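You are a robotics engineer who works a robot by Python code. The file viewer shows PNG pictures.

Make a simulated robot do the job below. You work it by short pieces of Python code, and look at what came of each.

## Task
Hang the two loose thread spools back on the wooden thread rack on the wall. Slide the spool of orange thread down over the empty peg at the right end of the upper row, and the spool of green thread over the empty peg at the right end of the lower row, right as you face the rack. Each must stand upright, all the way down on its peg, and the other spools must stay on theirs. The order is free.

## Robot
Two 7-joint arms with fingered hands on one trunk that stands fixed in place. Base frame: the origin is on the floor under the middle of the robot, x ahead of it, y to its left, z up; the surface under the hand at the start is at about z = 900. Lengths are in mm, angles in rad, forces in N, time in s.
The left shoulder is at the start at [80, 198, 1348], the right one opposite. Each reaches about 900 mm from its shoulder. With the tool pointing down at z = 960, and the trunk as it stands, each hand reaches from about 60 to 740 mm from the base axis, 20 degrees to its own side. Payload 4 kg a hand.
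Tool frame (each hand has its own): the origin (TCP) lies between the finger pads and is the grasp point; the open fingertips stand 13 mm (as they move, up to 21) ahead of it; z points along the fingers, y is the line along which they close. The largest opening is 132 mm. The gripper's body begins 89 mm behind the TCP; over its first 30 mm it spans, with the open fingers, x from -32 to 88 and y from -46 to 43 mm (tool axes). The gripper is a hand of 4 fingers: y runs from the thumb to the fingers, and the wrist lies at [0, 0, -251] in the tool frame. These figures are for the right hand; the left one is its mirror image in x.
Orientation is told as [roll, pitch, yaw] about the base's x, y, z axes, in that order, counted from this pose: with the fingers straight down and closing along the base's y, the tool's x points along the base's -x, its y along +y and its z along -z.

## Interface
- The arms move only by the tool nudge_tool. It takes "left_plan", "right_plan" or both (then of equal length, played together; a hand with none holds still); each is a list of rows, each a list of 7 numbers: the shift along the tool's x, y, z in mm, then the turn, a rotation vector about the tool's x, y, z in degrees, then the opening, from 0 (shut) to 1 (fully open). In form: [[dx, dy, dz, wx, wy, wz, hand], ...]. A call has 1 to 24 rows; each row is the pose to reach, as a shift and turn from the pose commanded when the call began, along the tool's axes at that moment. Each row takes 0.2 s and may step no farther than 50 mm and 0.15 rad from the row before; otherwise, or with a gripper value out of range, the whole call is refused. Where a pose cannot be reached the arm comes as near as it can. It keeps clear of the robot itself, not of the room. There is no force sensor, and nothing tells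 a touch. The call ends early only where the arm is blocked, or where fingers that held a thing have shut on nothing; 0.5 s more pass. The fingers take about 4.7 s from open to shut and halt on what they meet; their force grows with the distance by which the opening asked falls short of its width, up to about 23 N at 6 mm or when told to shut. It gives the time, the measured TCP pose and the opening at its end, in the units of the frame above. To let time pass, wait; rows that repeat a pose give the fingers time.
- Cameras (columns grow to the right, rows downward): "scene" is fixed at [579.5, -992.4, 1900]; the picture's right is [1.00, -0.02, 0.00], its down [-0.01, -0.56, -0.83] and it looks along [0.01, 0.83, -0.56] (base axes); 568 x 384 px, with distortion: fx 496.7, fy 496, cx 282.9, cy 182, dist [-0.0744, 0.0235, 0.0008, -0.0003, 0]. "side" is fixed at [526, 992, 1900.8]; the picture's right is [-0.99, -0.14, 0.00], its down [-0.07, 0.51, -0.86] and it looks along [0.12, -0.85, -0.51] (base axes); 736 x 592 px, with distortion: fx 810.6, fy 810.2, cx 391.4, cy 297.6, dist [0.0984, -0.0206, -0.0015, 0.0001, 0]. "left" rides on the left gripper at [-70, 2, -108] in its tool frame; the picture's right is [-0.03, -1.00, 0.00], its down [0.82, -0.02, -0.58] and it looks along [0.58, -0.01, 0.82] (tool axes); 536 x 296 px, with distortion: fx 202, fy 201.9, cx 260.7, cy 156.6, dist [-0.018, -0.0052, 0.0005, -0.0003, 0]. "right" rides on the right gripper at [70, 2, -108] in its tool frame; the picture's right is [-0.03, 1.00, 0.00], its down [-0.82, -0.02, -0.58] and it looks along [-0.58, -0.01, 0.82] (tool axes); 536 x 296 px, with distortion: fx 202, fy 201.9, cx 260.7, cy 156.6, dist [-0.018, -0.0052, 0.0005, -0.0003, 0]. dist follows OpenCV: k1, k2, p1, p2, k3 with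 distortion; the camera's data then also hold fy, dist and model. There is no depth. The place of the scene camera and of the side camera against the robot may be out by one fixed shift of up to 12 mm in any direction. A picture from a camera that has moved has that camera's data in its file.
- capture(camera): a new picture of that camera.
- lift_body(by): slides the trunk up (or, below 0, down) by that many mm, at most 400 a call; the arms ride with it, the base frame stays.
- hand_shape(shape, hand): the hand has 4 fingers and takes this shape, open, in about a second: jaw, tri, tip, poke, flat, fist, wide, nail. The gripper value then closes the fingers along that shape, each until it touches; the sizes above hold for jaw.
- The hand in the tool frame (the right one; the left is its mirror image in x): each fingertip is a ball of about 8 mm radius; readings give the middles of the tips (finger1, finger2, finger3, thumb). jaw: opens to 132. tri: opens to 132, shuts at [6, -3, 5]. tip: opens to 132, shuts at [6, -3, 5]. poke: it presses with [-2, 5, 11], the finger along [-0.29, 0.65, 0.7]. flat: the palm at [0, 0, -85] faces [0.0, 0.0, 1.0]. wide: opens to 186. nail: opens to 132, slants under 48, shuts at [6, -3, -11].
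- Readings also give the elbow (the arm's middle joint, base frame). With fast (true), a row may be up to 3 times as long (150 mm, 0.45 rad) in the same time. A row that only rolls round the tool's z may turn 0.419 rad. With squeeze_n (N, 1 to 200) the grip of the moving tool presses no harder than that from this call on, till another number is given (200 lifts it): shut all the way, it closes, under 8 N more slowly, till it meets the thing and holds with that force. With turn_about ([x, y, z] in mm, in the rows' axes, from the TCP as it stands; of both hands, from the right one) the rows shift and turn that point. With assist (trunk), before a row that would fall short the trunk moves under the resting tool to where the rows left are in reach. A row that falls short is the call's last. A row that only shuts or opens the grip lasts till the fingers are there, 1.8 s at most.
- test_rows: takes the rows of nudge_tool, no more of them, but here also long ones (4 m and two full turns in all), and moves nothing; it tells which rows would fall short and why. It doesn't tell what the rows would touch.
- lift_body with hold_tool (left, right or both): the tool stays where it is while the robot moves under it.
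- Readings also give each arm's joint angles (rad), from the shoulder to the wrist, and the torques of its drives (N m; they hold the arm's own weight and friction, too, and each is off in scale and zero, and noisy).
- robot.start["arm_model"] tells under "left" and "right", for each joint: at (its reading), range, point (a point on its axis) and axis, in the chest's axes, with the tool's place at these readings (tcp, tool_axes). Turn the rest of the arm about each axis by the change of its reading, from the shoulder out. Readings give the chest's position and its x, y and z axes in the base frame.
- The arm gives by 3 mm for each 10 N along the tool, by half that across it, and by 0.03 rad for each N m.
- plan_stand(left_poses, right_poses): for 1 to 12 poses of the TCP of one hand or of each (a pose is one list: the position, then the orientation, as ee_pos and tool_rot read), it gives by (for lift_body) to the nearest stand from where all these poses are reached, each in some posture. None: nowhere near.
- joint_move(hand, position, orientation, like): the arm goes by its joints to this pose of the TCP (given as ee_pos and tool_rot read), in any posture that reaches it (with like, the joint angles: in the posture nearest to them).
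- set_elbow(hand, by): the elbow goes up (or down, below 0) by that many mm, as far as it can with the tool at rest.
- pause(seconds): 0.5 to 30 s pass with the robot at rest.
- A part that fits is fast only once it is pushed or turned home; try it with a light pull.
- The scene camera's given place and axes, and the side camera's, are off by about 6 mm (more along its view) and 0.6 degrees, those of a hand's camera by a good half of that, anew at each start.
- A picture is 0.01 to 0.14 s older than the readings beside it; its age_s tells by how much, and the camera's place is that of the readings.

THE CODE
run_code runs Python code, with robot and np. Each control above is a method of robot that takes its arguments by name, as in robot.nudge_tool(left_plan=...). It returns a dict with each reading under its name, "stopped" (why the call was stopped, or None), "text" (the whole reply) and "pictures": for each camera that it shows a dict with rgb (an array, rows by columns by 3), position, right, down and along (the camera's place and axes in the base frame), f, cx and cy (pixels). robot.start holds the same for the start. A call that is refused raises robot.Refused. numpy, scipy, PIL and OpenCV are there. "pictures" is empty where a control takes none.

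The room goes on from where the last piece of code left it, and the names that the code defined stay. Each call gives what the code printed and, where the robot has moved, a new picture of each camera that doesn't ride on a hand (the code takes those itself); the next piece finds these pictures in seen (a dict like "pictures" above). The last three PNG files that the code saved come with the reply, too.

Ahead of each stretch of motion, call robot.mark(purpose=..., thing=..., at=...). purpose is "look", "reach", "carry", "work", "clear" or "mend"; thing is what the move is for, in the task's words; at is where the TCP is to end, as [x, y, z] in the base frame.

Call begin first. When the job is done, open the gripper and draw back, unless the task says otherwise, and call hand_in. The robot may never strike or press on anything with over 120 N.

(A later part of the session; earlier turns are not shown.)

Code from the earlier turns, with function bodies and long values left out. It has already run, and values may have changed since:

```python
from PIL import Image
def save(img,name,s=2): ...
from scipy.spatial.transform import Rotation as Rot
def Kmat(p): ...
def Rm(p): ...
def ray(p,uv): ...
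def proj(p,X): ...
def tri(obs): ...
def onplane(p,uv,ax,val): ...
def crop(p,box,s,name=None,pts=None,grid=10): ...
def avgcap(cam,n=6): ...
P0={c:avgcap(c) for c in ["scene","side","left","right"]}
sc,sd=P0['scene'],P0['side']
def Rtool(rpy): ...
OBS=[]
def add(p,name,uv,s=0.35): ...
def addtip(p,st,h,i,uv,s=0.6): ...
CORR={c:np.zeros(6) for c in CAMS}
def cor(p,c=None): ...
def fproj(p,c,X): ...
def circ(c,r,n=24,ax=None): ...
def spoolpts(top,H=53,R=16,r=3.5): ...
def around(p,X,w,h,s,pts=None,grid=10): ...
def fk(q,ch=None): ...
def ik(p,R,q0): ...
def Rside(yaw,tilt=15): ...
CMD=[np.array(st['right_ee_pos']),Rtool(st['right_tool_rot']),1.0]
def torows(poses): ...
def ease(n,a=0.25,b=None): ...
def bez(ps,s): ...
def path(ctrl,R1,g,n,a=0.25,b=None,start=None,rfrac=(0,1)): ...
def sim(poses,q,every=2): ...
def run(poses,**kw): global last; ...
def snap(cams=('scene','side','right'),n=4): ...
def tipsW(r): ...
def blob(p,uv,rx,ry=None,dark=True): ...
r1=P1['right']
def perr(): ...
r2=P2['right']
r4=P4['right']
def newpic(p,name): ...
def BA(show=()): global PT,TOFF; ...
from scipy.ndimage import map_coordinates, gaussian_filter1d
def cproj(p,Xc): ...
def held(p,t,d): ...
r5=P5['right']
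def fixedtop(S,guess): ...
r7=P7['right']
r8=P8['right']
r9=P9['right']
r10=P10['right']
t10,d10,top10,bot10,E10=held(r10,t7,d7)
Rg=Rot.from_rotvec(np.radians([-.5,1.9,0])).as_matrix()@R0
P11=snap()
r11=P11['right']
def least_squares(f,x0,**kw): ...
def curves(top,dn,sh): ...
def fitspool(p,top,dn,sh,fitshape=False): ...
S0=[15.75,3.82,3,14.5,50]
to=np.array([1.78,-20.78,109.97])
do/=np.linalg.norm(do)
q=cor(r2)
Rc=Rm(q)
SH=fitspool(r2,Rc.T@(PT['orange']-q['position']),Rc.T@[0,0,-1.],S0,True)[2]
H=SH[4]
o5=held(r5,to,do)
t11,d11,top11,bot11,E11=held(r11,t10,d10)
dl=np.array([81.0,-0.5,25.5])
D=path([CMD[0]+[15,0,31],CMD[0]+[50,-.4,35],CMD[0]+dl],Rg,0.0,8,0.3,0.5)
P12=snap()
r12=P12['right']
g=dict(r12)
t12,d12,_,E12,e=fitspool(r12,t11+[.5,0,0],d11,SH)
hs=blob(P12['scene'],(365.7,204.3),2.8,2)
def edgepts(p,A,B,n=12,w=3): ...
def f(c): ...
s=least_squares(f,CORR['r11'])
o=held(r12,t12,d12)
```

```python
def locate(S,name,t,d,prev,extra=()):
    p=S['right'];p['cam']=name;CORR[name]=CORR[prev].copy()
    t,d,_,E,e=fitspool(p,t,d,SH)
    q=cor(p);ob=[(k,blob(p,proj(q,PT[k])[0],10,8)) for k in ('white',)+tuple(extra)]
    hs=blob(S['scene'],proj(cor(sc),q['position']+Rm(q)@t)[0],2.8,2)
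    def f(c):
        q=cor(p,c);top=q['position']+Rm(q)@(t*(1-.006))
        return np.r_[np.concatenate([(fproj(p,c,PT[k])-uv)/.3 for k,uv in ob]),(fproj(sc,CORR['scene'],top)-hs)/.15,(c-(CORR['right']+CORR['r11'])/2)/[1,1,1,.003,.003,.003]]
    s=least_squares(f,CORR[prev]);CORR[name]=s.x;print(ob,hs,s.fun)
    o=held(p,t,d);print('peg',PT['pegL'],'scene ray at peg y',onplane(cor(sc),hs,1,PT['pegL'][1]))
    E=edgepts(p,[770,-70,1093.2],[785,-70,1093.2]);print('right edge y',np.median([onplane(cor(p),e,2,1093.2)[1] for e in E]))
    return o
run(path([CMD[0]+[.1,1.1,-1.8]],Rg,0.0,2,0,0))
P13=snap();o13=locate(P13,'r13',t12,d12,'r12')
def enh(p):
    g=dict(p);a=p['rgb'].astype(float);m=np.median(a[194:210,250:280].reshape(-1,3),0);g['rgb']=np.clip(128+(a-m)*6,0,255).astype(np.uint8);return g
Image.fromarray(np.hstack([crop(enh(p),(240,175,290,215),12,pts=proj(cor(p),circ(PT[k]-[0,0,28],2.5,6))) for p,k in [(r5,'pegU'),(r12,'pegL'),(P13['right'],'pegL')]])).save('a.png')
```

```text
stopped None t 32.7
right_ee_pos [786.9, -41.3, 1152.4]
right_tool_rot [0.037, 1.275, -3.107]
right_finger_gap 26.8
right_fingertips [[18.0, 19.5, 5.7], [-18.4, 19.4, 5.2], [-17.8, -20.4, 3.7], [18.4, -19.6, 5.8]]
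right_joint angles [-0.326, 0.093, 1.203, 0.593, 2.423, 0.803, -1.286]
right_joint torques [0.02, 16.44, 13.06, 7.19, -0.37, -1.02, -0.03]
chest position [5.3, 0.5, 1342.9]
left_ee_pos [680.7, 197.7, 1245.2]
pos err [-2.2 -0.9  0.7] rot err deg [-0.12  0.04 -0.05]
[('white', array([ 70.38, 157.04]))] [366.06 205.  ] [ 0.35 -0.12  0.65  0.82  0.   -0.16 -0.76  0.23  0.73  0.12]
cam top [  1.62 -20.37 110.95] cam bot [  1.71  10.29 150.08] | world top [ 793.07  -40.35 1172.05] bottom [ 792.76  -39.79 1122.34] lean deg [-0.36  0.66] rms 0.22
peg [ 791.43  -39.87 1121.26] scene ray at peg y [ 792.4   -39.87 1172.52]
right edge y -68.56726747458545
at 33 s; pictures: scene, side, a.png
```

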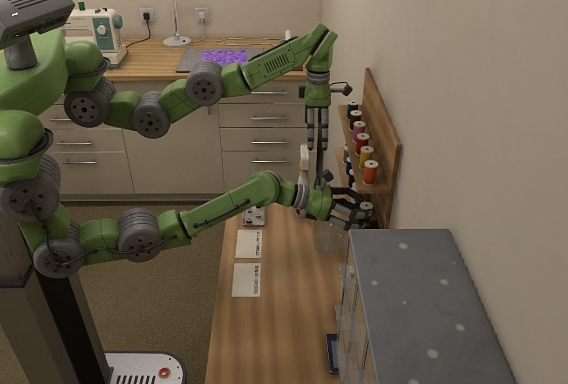

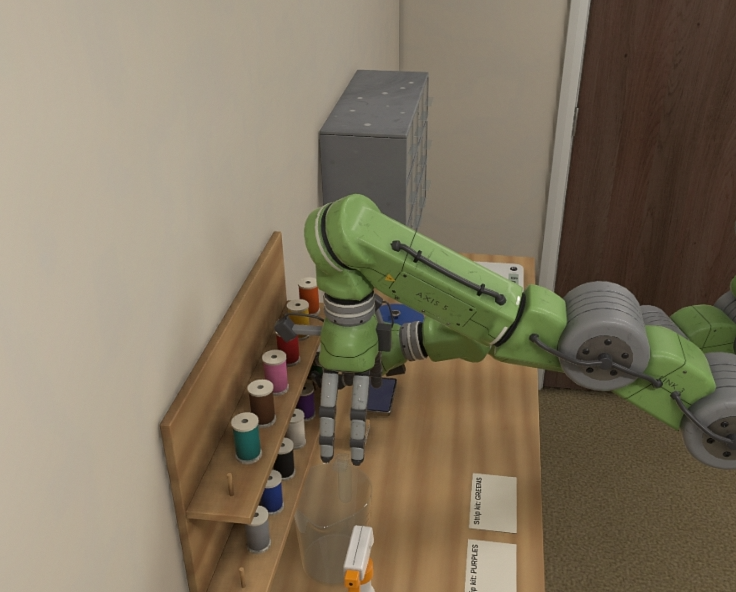

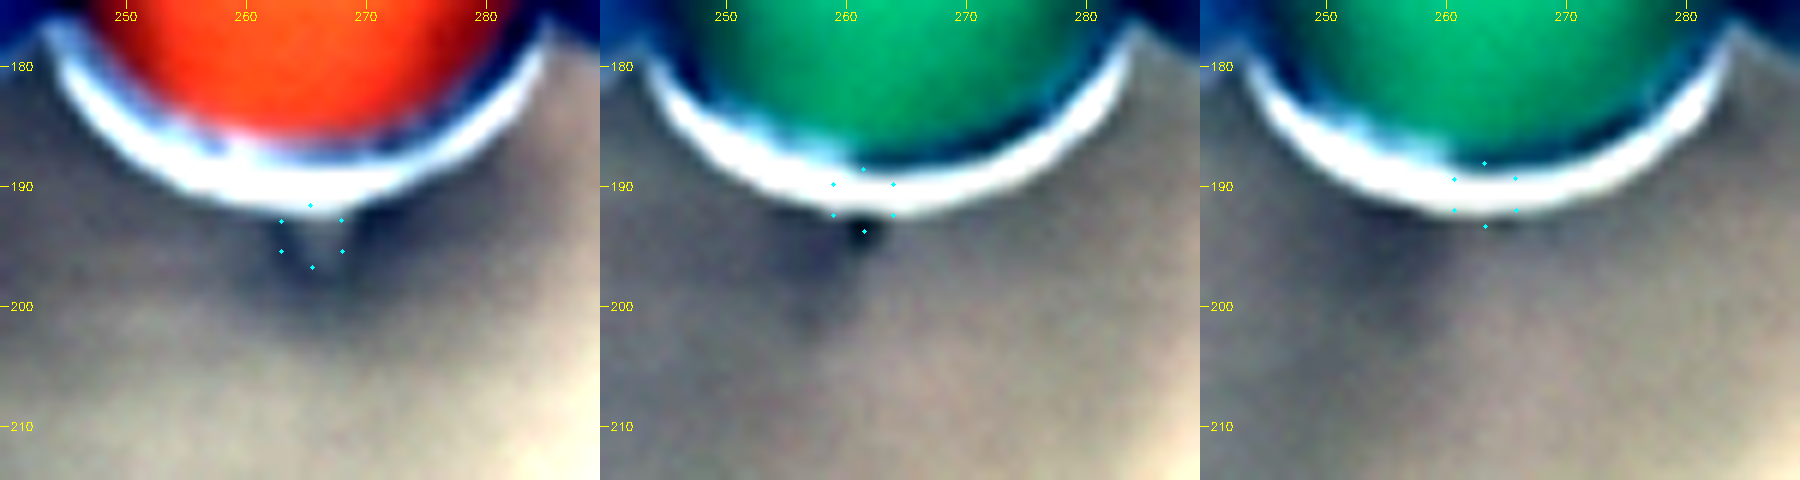

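```python
run(path([CMD[0]+[-.35,.2,-1.5],CMD[0]+[-.35,.2,-8]],Rg,0.0,4,0.4,0.2))
P14=snap();o14=locate(P14,'r14',o13[0],o13[1],'r13')
Image.fromarray(np.hstack([crop(P13['right'],(195,85,335,235),6),crop(P14['right'],(195,85,335,235),6)])).save('a.png')
```

```text
stopped None t 33.9
right_ee_pos [786.9, -39.8, 1143.2]
right_tool_rot [0.039, 1.275, -3.105]
right_finger_gap 26.8
right_fingertips [[18.0, 19.5, 5.7], [-18.4, 19.4, 5.2], [-17.8, -20.4, 3.7], [18.4, -19.6, 5.8]]
right_joint angles [-0.328, 0.086, 1.19, 0.599, 2.416, 0.787, -1.269]
right_joint torques [0.35, 15.86, 12.9, 7.42, -0.39, -1.02, -0.01]
chest position [5.3, 0.5, 1342.9]
left_ee_pos [680.7, 197.7, 1245.0]
pos err [-1.85  0.4  -0.5 ] rot err deg [-0.15  0.04 -0.05]
[('white', array([ 62.34, 148.11]))] [365.24 207.5 ] [ 0.49 -0.23  1.09  1.07  0.18 -0.06 -1.03  0.25  1.1   0.36]
cam top [  1.61 -20.36 110.92] cam bot [  1.71  10.29 150.06] | world top [ 792.18  -39.56 1163.68] bottom [ 791.85  -39.06 1113.97] lean deg [-0.37  0.57] rms 0.23
peg [ 791.43  -39.87 1121.26] scene ray at peg y [ 791.15  -39.87 1164.88]
right edge y -68.40381227701221
at 34 s; pictures: scene, side, a.png
```

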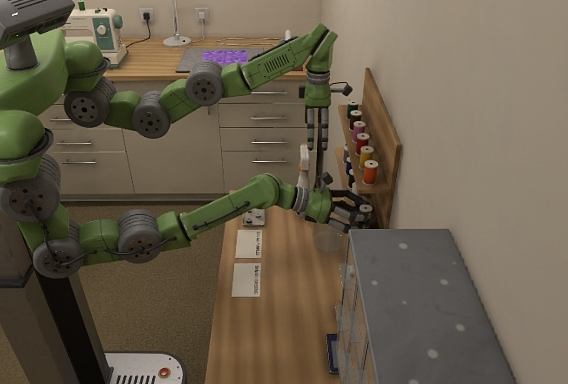

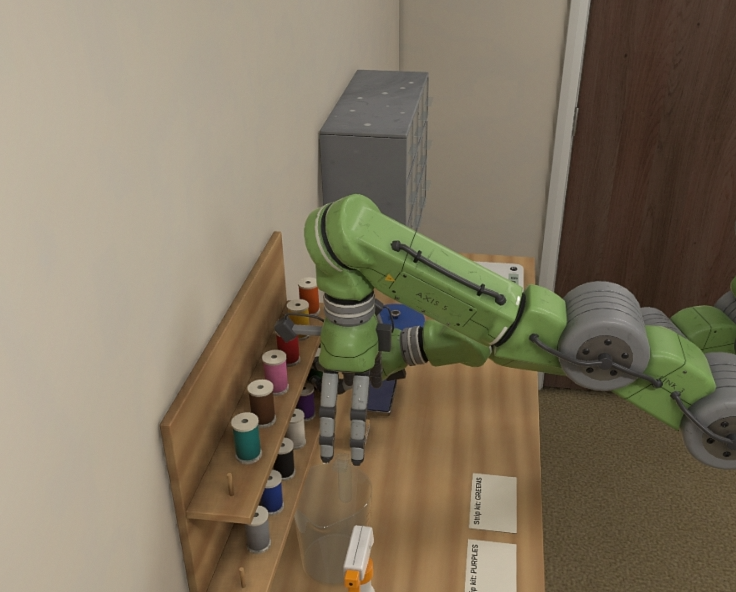

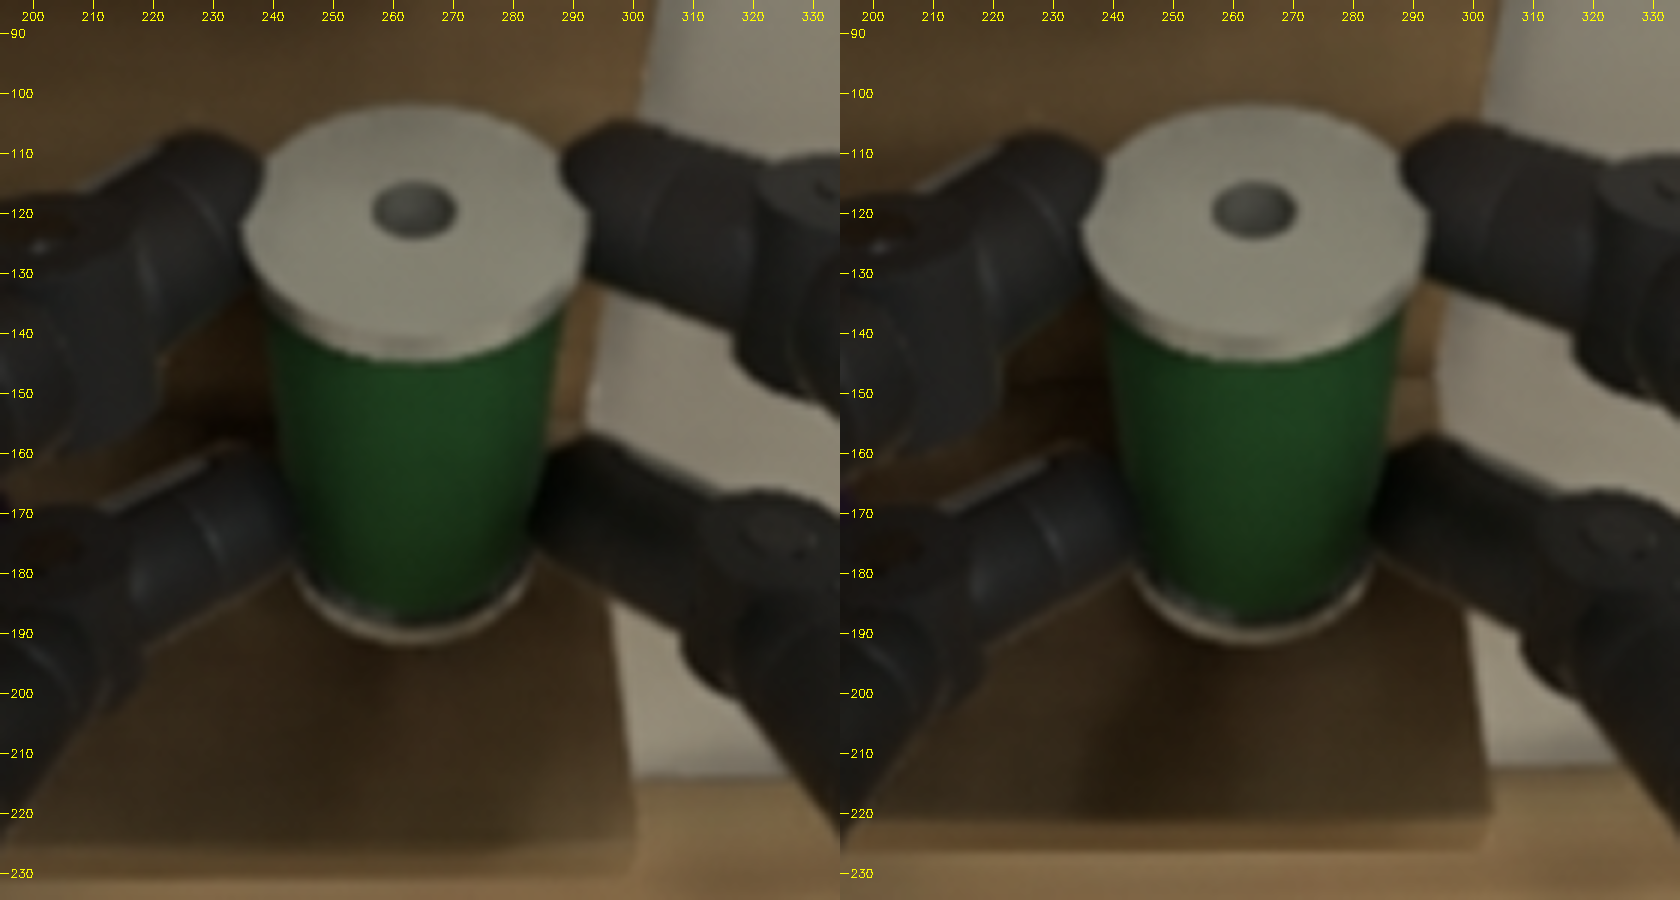

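```python
run(path([CMD[0]+[0,0,-21.2]],Rg,0.0,6,0.2,0.5))
P15=snap();o15=locate(P15,'r15',o14[0],o14[1],'r14',['purple']);print(PT['purple'])
crop(P15['right'],(0,0,536,296),3,'a.png',grid=20)
```

```text
stopped None t 35.5
right_ee_pos [786.2, -40.9, 1123.4]
right_tool_rot [0.037, 1.275, -3.107]
right_finger_gap 25.8
right_fingertips [[18.0, 19.5, 5.7], [-18.4, 19.4, 5.2], [-17.8, -20.4, 3.7], [18.6, -20.8, 4.8]]
right_joint angles [-0.328, 0.08, 1.148, 0.604, 2.4, 0.747, -1.222]
right_joint torques [0.36, 15.9, 13.45, 7.31, -0.28, -0.97, -0.05]
chest position [5.4, 0.6, 1342.9]
left_ee_pos [680.7, 197.7, 1245.0]
pos err [-2.55 -0.7   0.9 ] rot err deg [-0.12  0.04 -0.05]
[('white', array([ 36.14, 125.8 ])), ('purple', array([146.24, 123.26]))] [364.39 213.86] [-0.26 -0.25  0.42  0.3   0.15  0.    1.09  0.72 -0.28 -0.22  0.    0.28]
cam top [  1.42 -20.23 109.3 ] cam bot [  1.73  11.49 147.58] | world top [ 791.56  -39.34 1144.43] bottom [ 789.83  -38.89 1094.75] lean deg [-2.    0.52] rms 0.24
peg [ 791.43  -39.87 1121.26] scene ray at peg y [ 791.03  -39.87 1145.16]
right edge y -69.57507481780846
[ 791.19   25.12 1143.25]
at 36 s; pictures: scene, side, a.png
```

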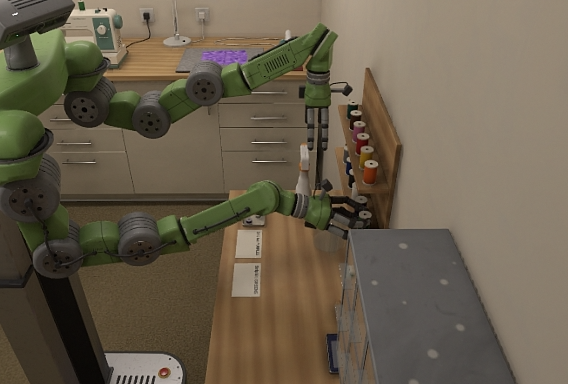

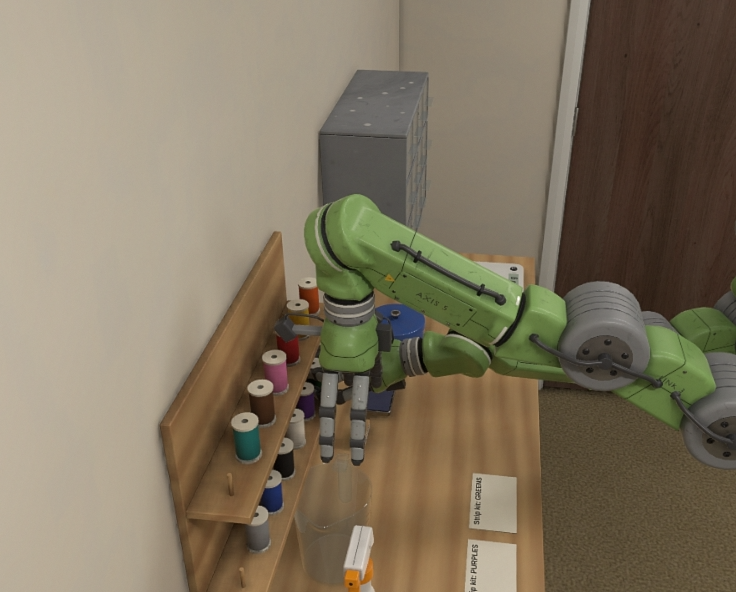

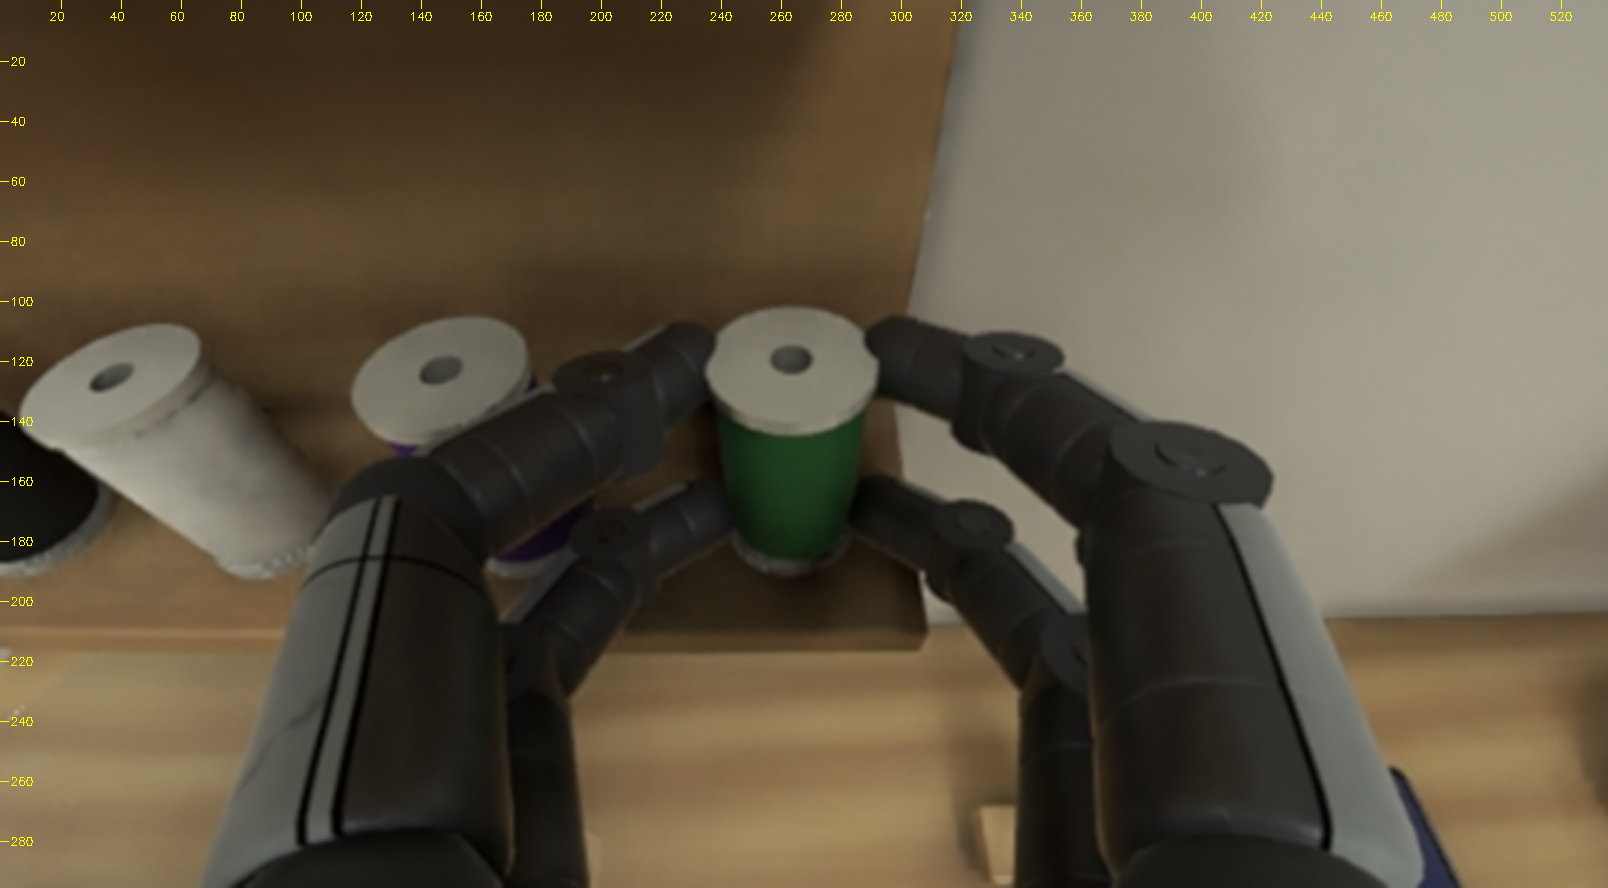

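```python
p=CMD[0].copy();back=p+[-135,-8,8]
robot.mark(purpose="clear",thing="spool of green thread",at=[float(v) for v in back])
W=path([p+[-30,0,3],p+[-80,0,4],back],Rg,0.32,10,0.45,0.4)
W=[(a,R,0.32 if a[0]>p[0]-48 else 1.0) for a,R,g in W]
run([(p,Rg,0.32)]+W)
P16=snap(('scene','side','right','left'))
crop(P16['right'],(0,0,536,296),3,'a.png',grid=20)
Image.fromarray(np.hstack([crop(P16['scene'],(325,90,405,240),7),crop(P16['side'],(215,265,335,565),3.5,grid=0)])).save('b.png')
hs=blob(P16['scene'],(364.3,214.3),2.8,2)
print('green',onplane(cor(sc),hs,1,PT['pegL'][1]),'peg',PT['pegL'],'purple',PT['purple'])
print('orange',fixedtop(P16,PT['orange2']),'peg',PT['pegU'],'yellow',PT['yellow'])
Image.fromarray(np.vstack([crop(P0['left'],(0,0,536,200),3,grid=0),crop(P16['left'],(0,0,536,200),3,grid=0)])).save('c.png')
```

```text
stopped None t 39.2
right_ee_pos [650.3, -49.4, 1130.9]
right_tool_rot [0.038, 1.277, -3.106]
right_finger_gap 131.8
right_fingertips [[17.8, 74.1, 4.7], [-18.4, 73.9, 4.6], [-17.8, -73.3, 4.8], [18.8, -74.0, 4.6]]
right_joint angles [-0.428, -0.574, 1.466, 1.059, 2.302, 0.923, -1.251]
right_joint torques [0.01, 9.16, 12.19, 6.57, -0.47, -0.81, -0.03]
chest position [2.9, 0.5, 1343.3]
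left_ee_pos [680.3, 197.5, 1245.1]
pos err [-3.45 -1.2   0.4 ] rot err deg [-0.13 -0.08 -0.05]
green [ 791.5   -39.87 1143.71] peg [ 791.43  -39.87 1121.26] purple [ 791.19   25.12 1143.25]
orange (array([ 791.25,  -40.14, 1293.04]), [0.1, 0.1]) peg [ 791.4   -39.88 1271.05] yellow [ 791.39   25.09 1293.06]
at 39 s; pictures: scene, side, a.png, b.png, c.png
```

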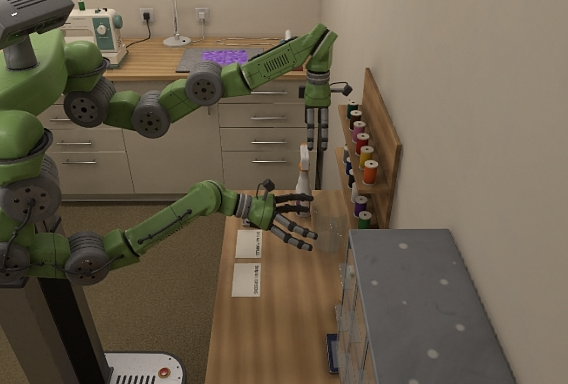

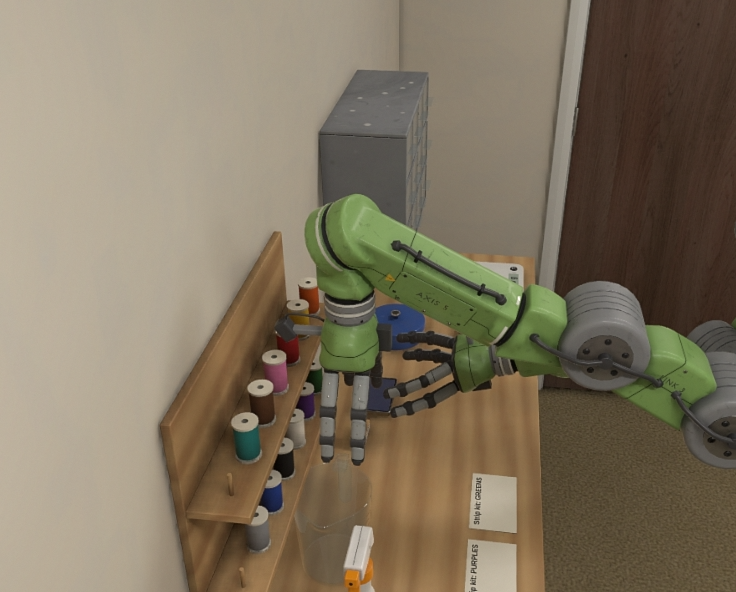

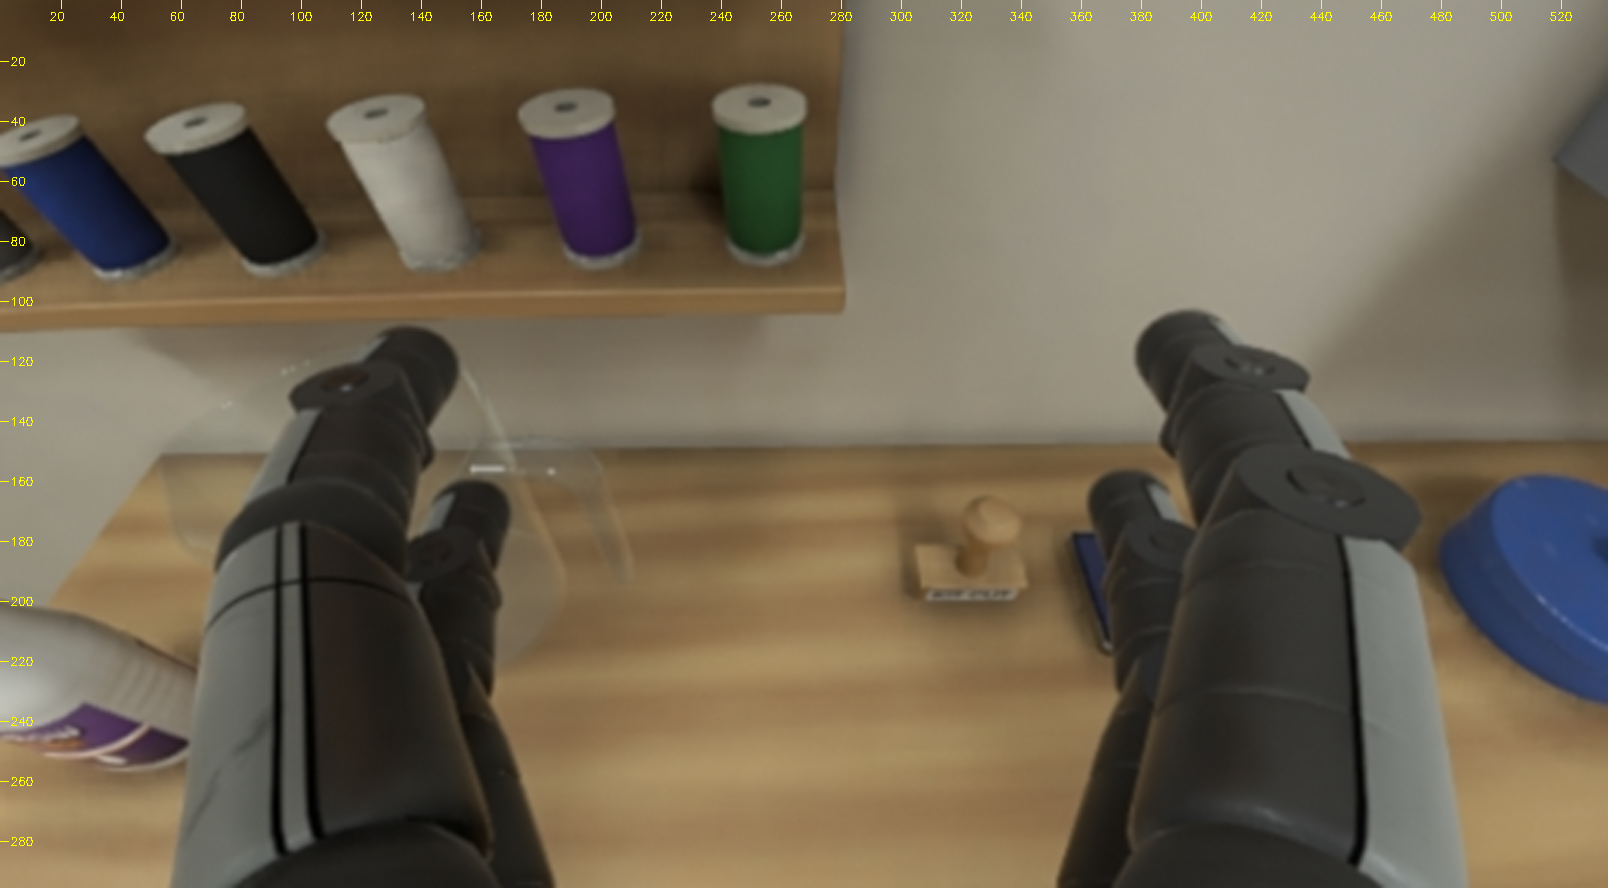

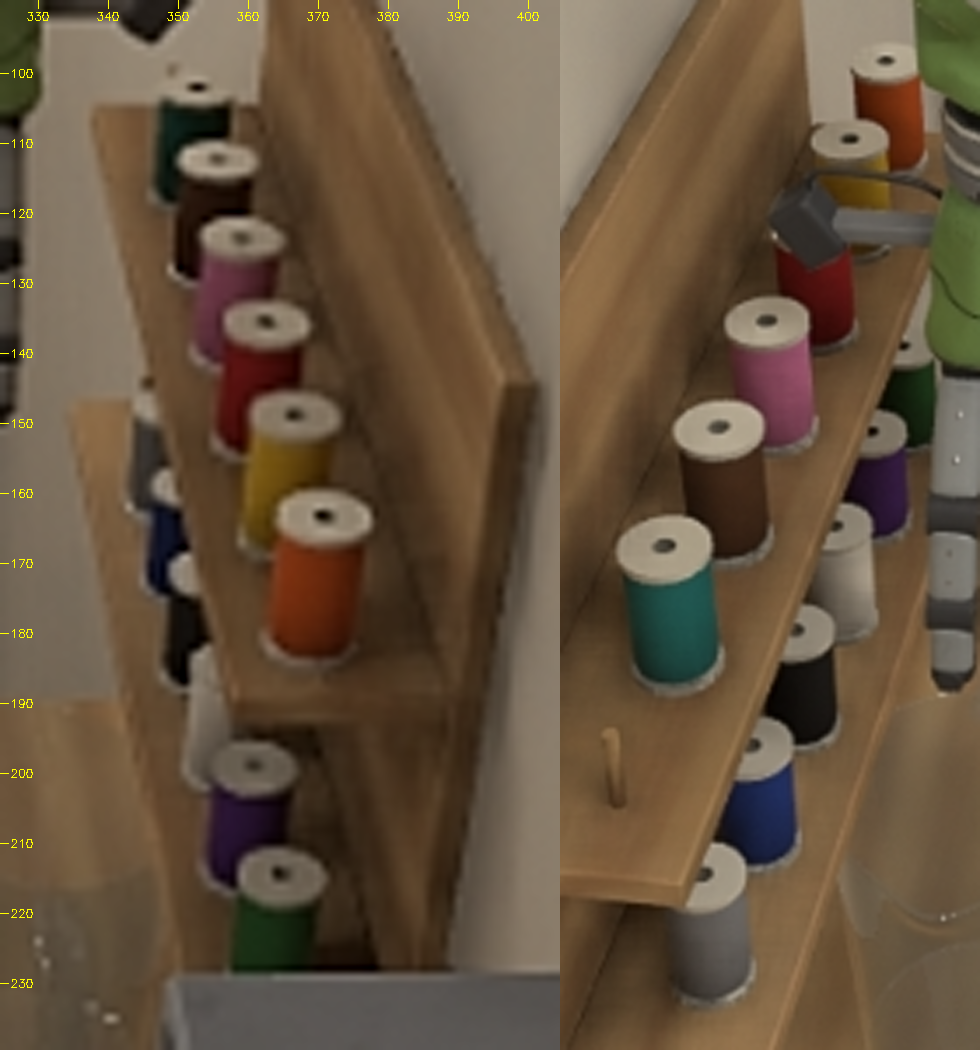

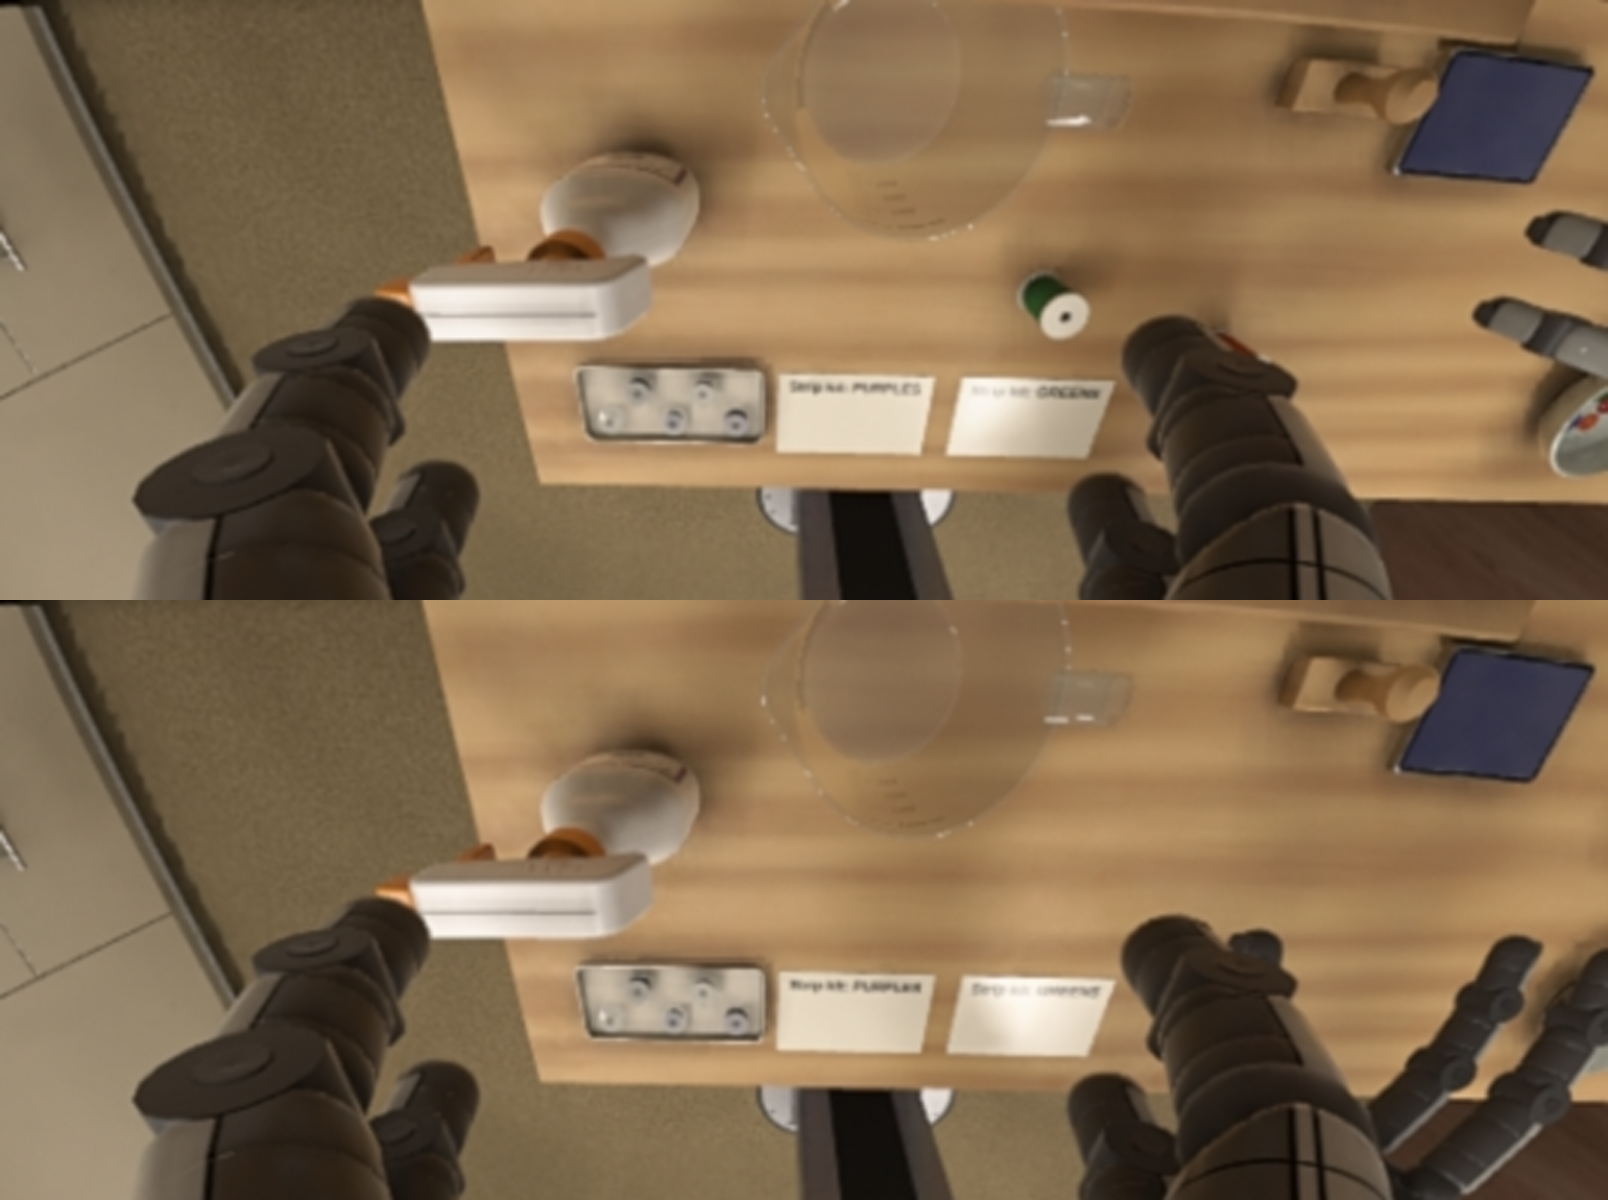

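Request:
hand_in()

```text
Handed in.
```

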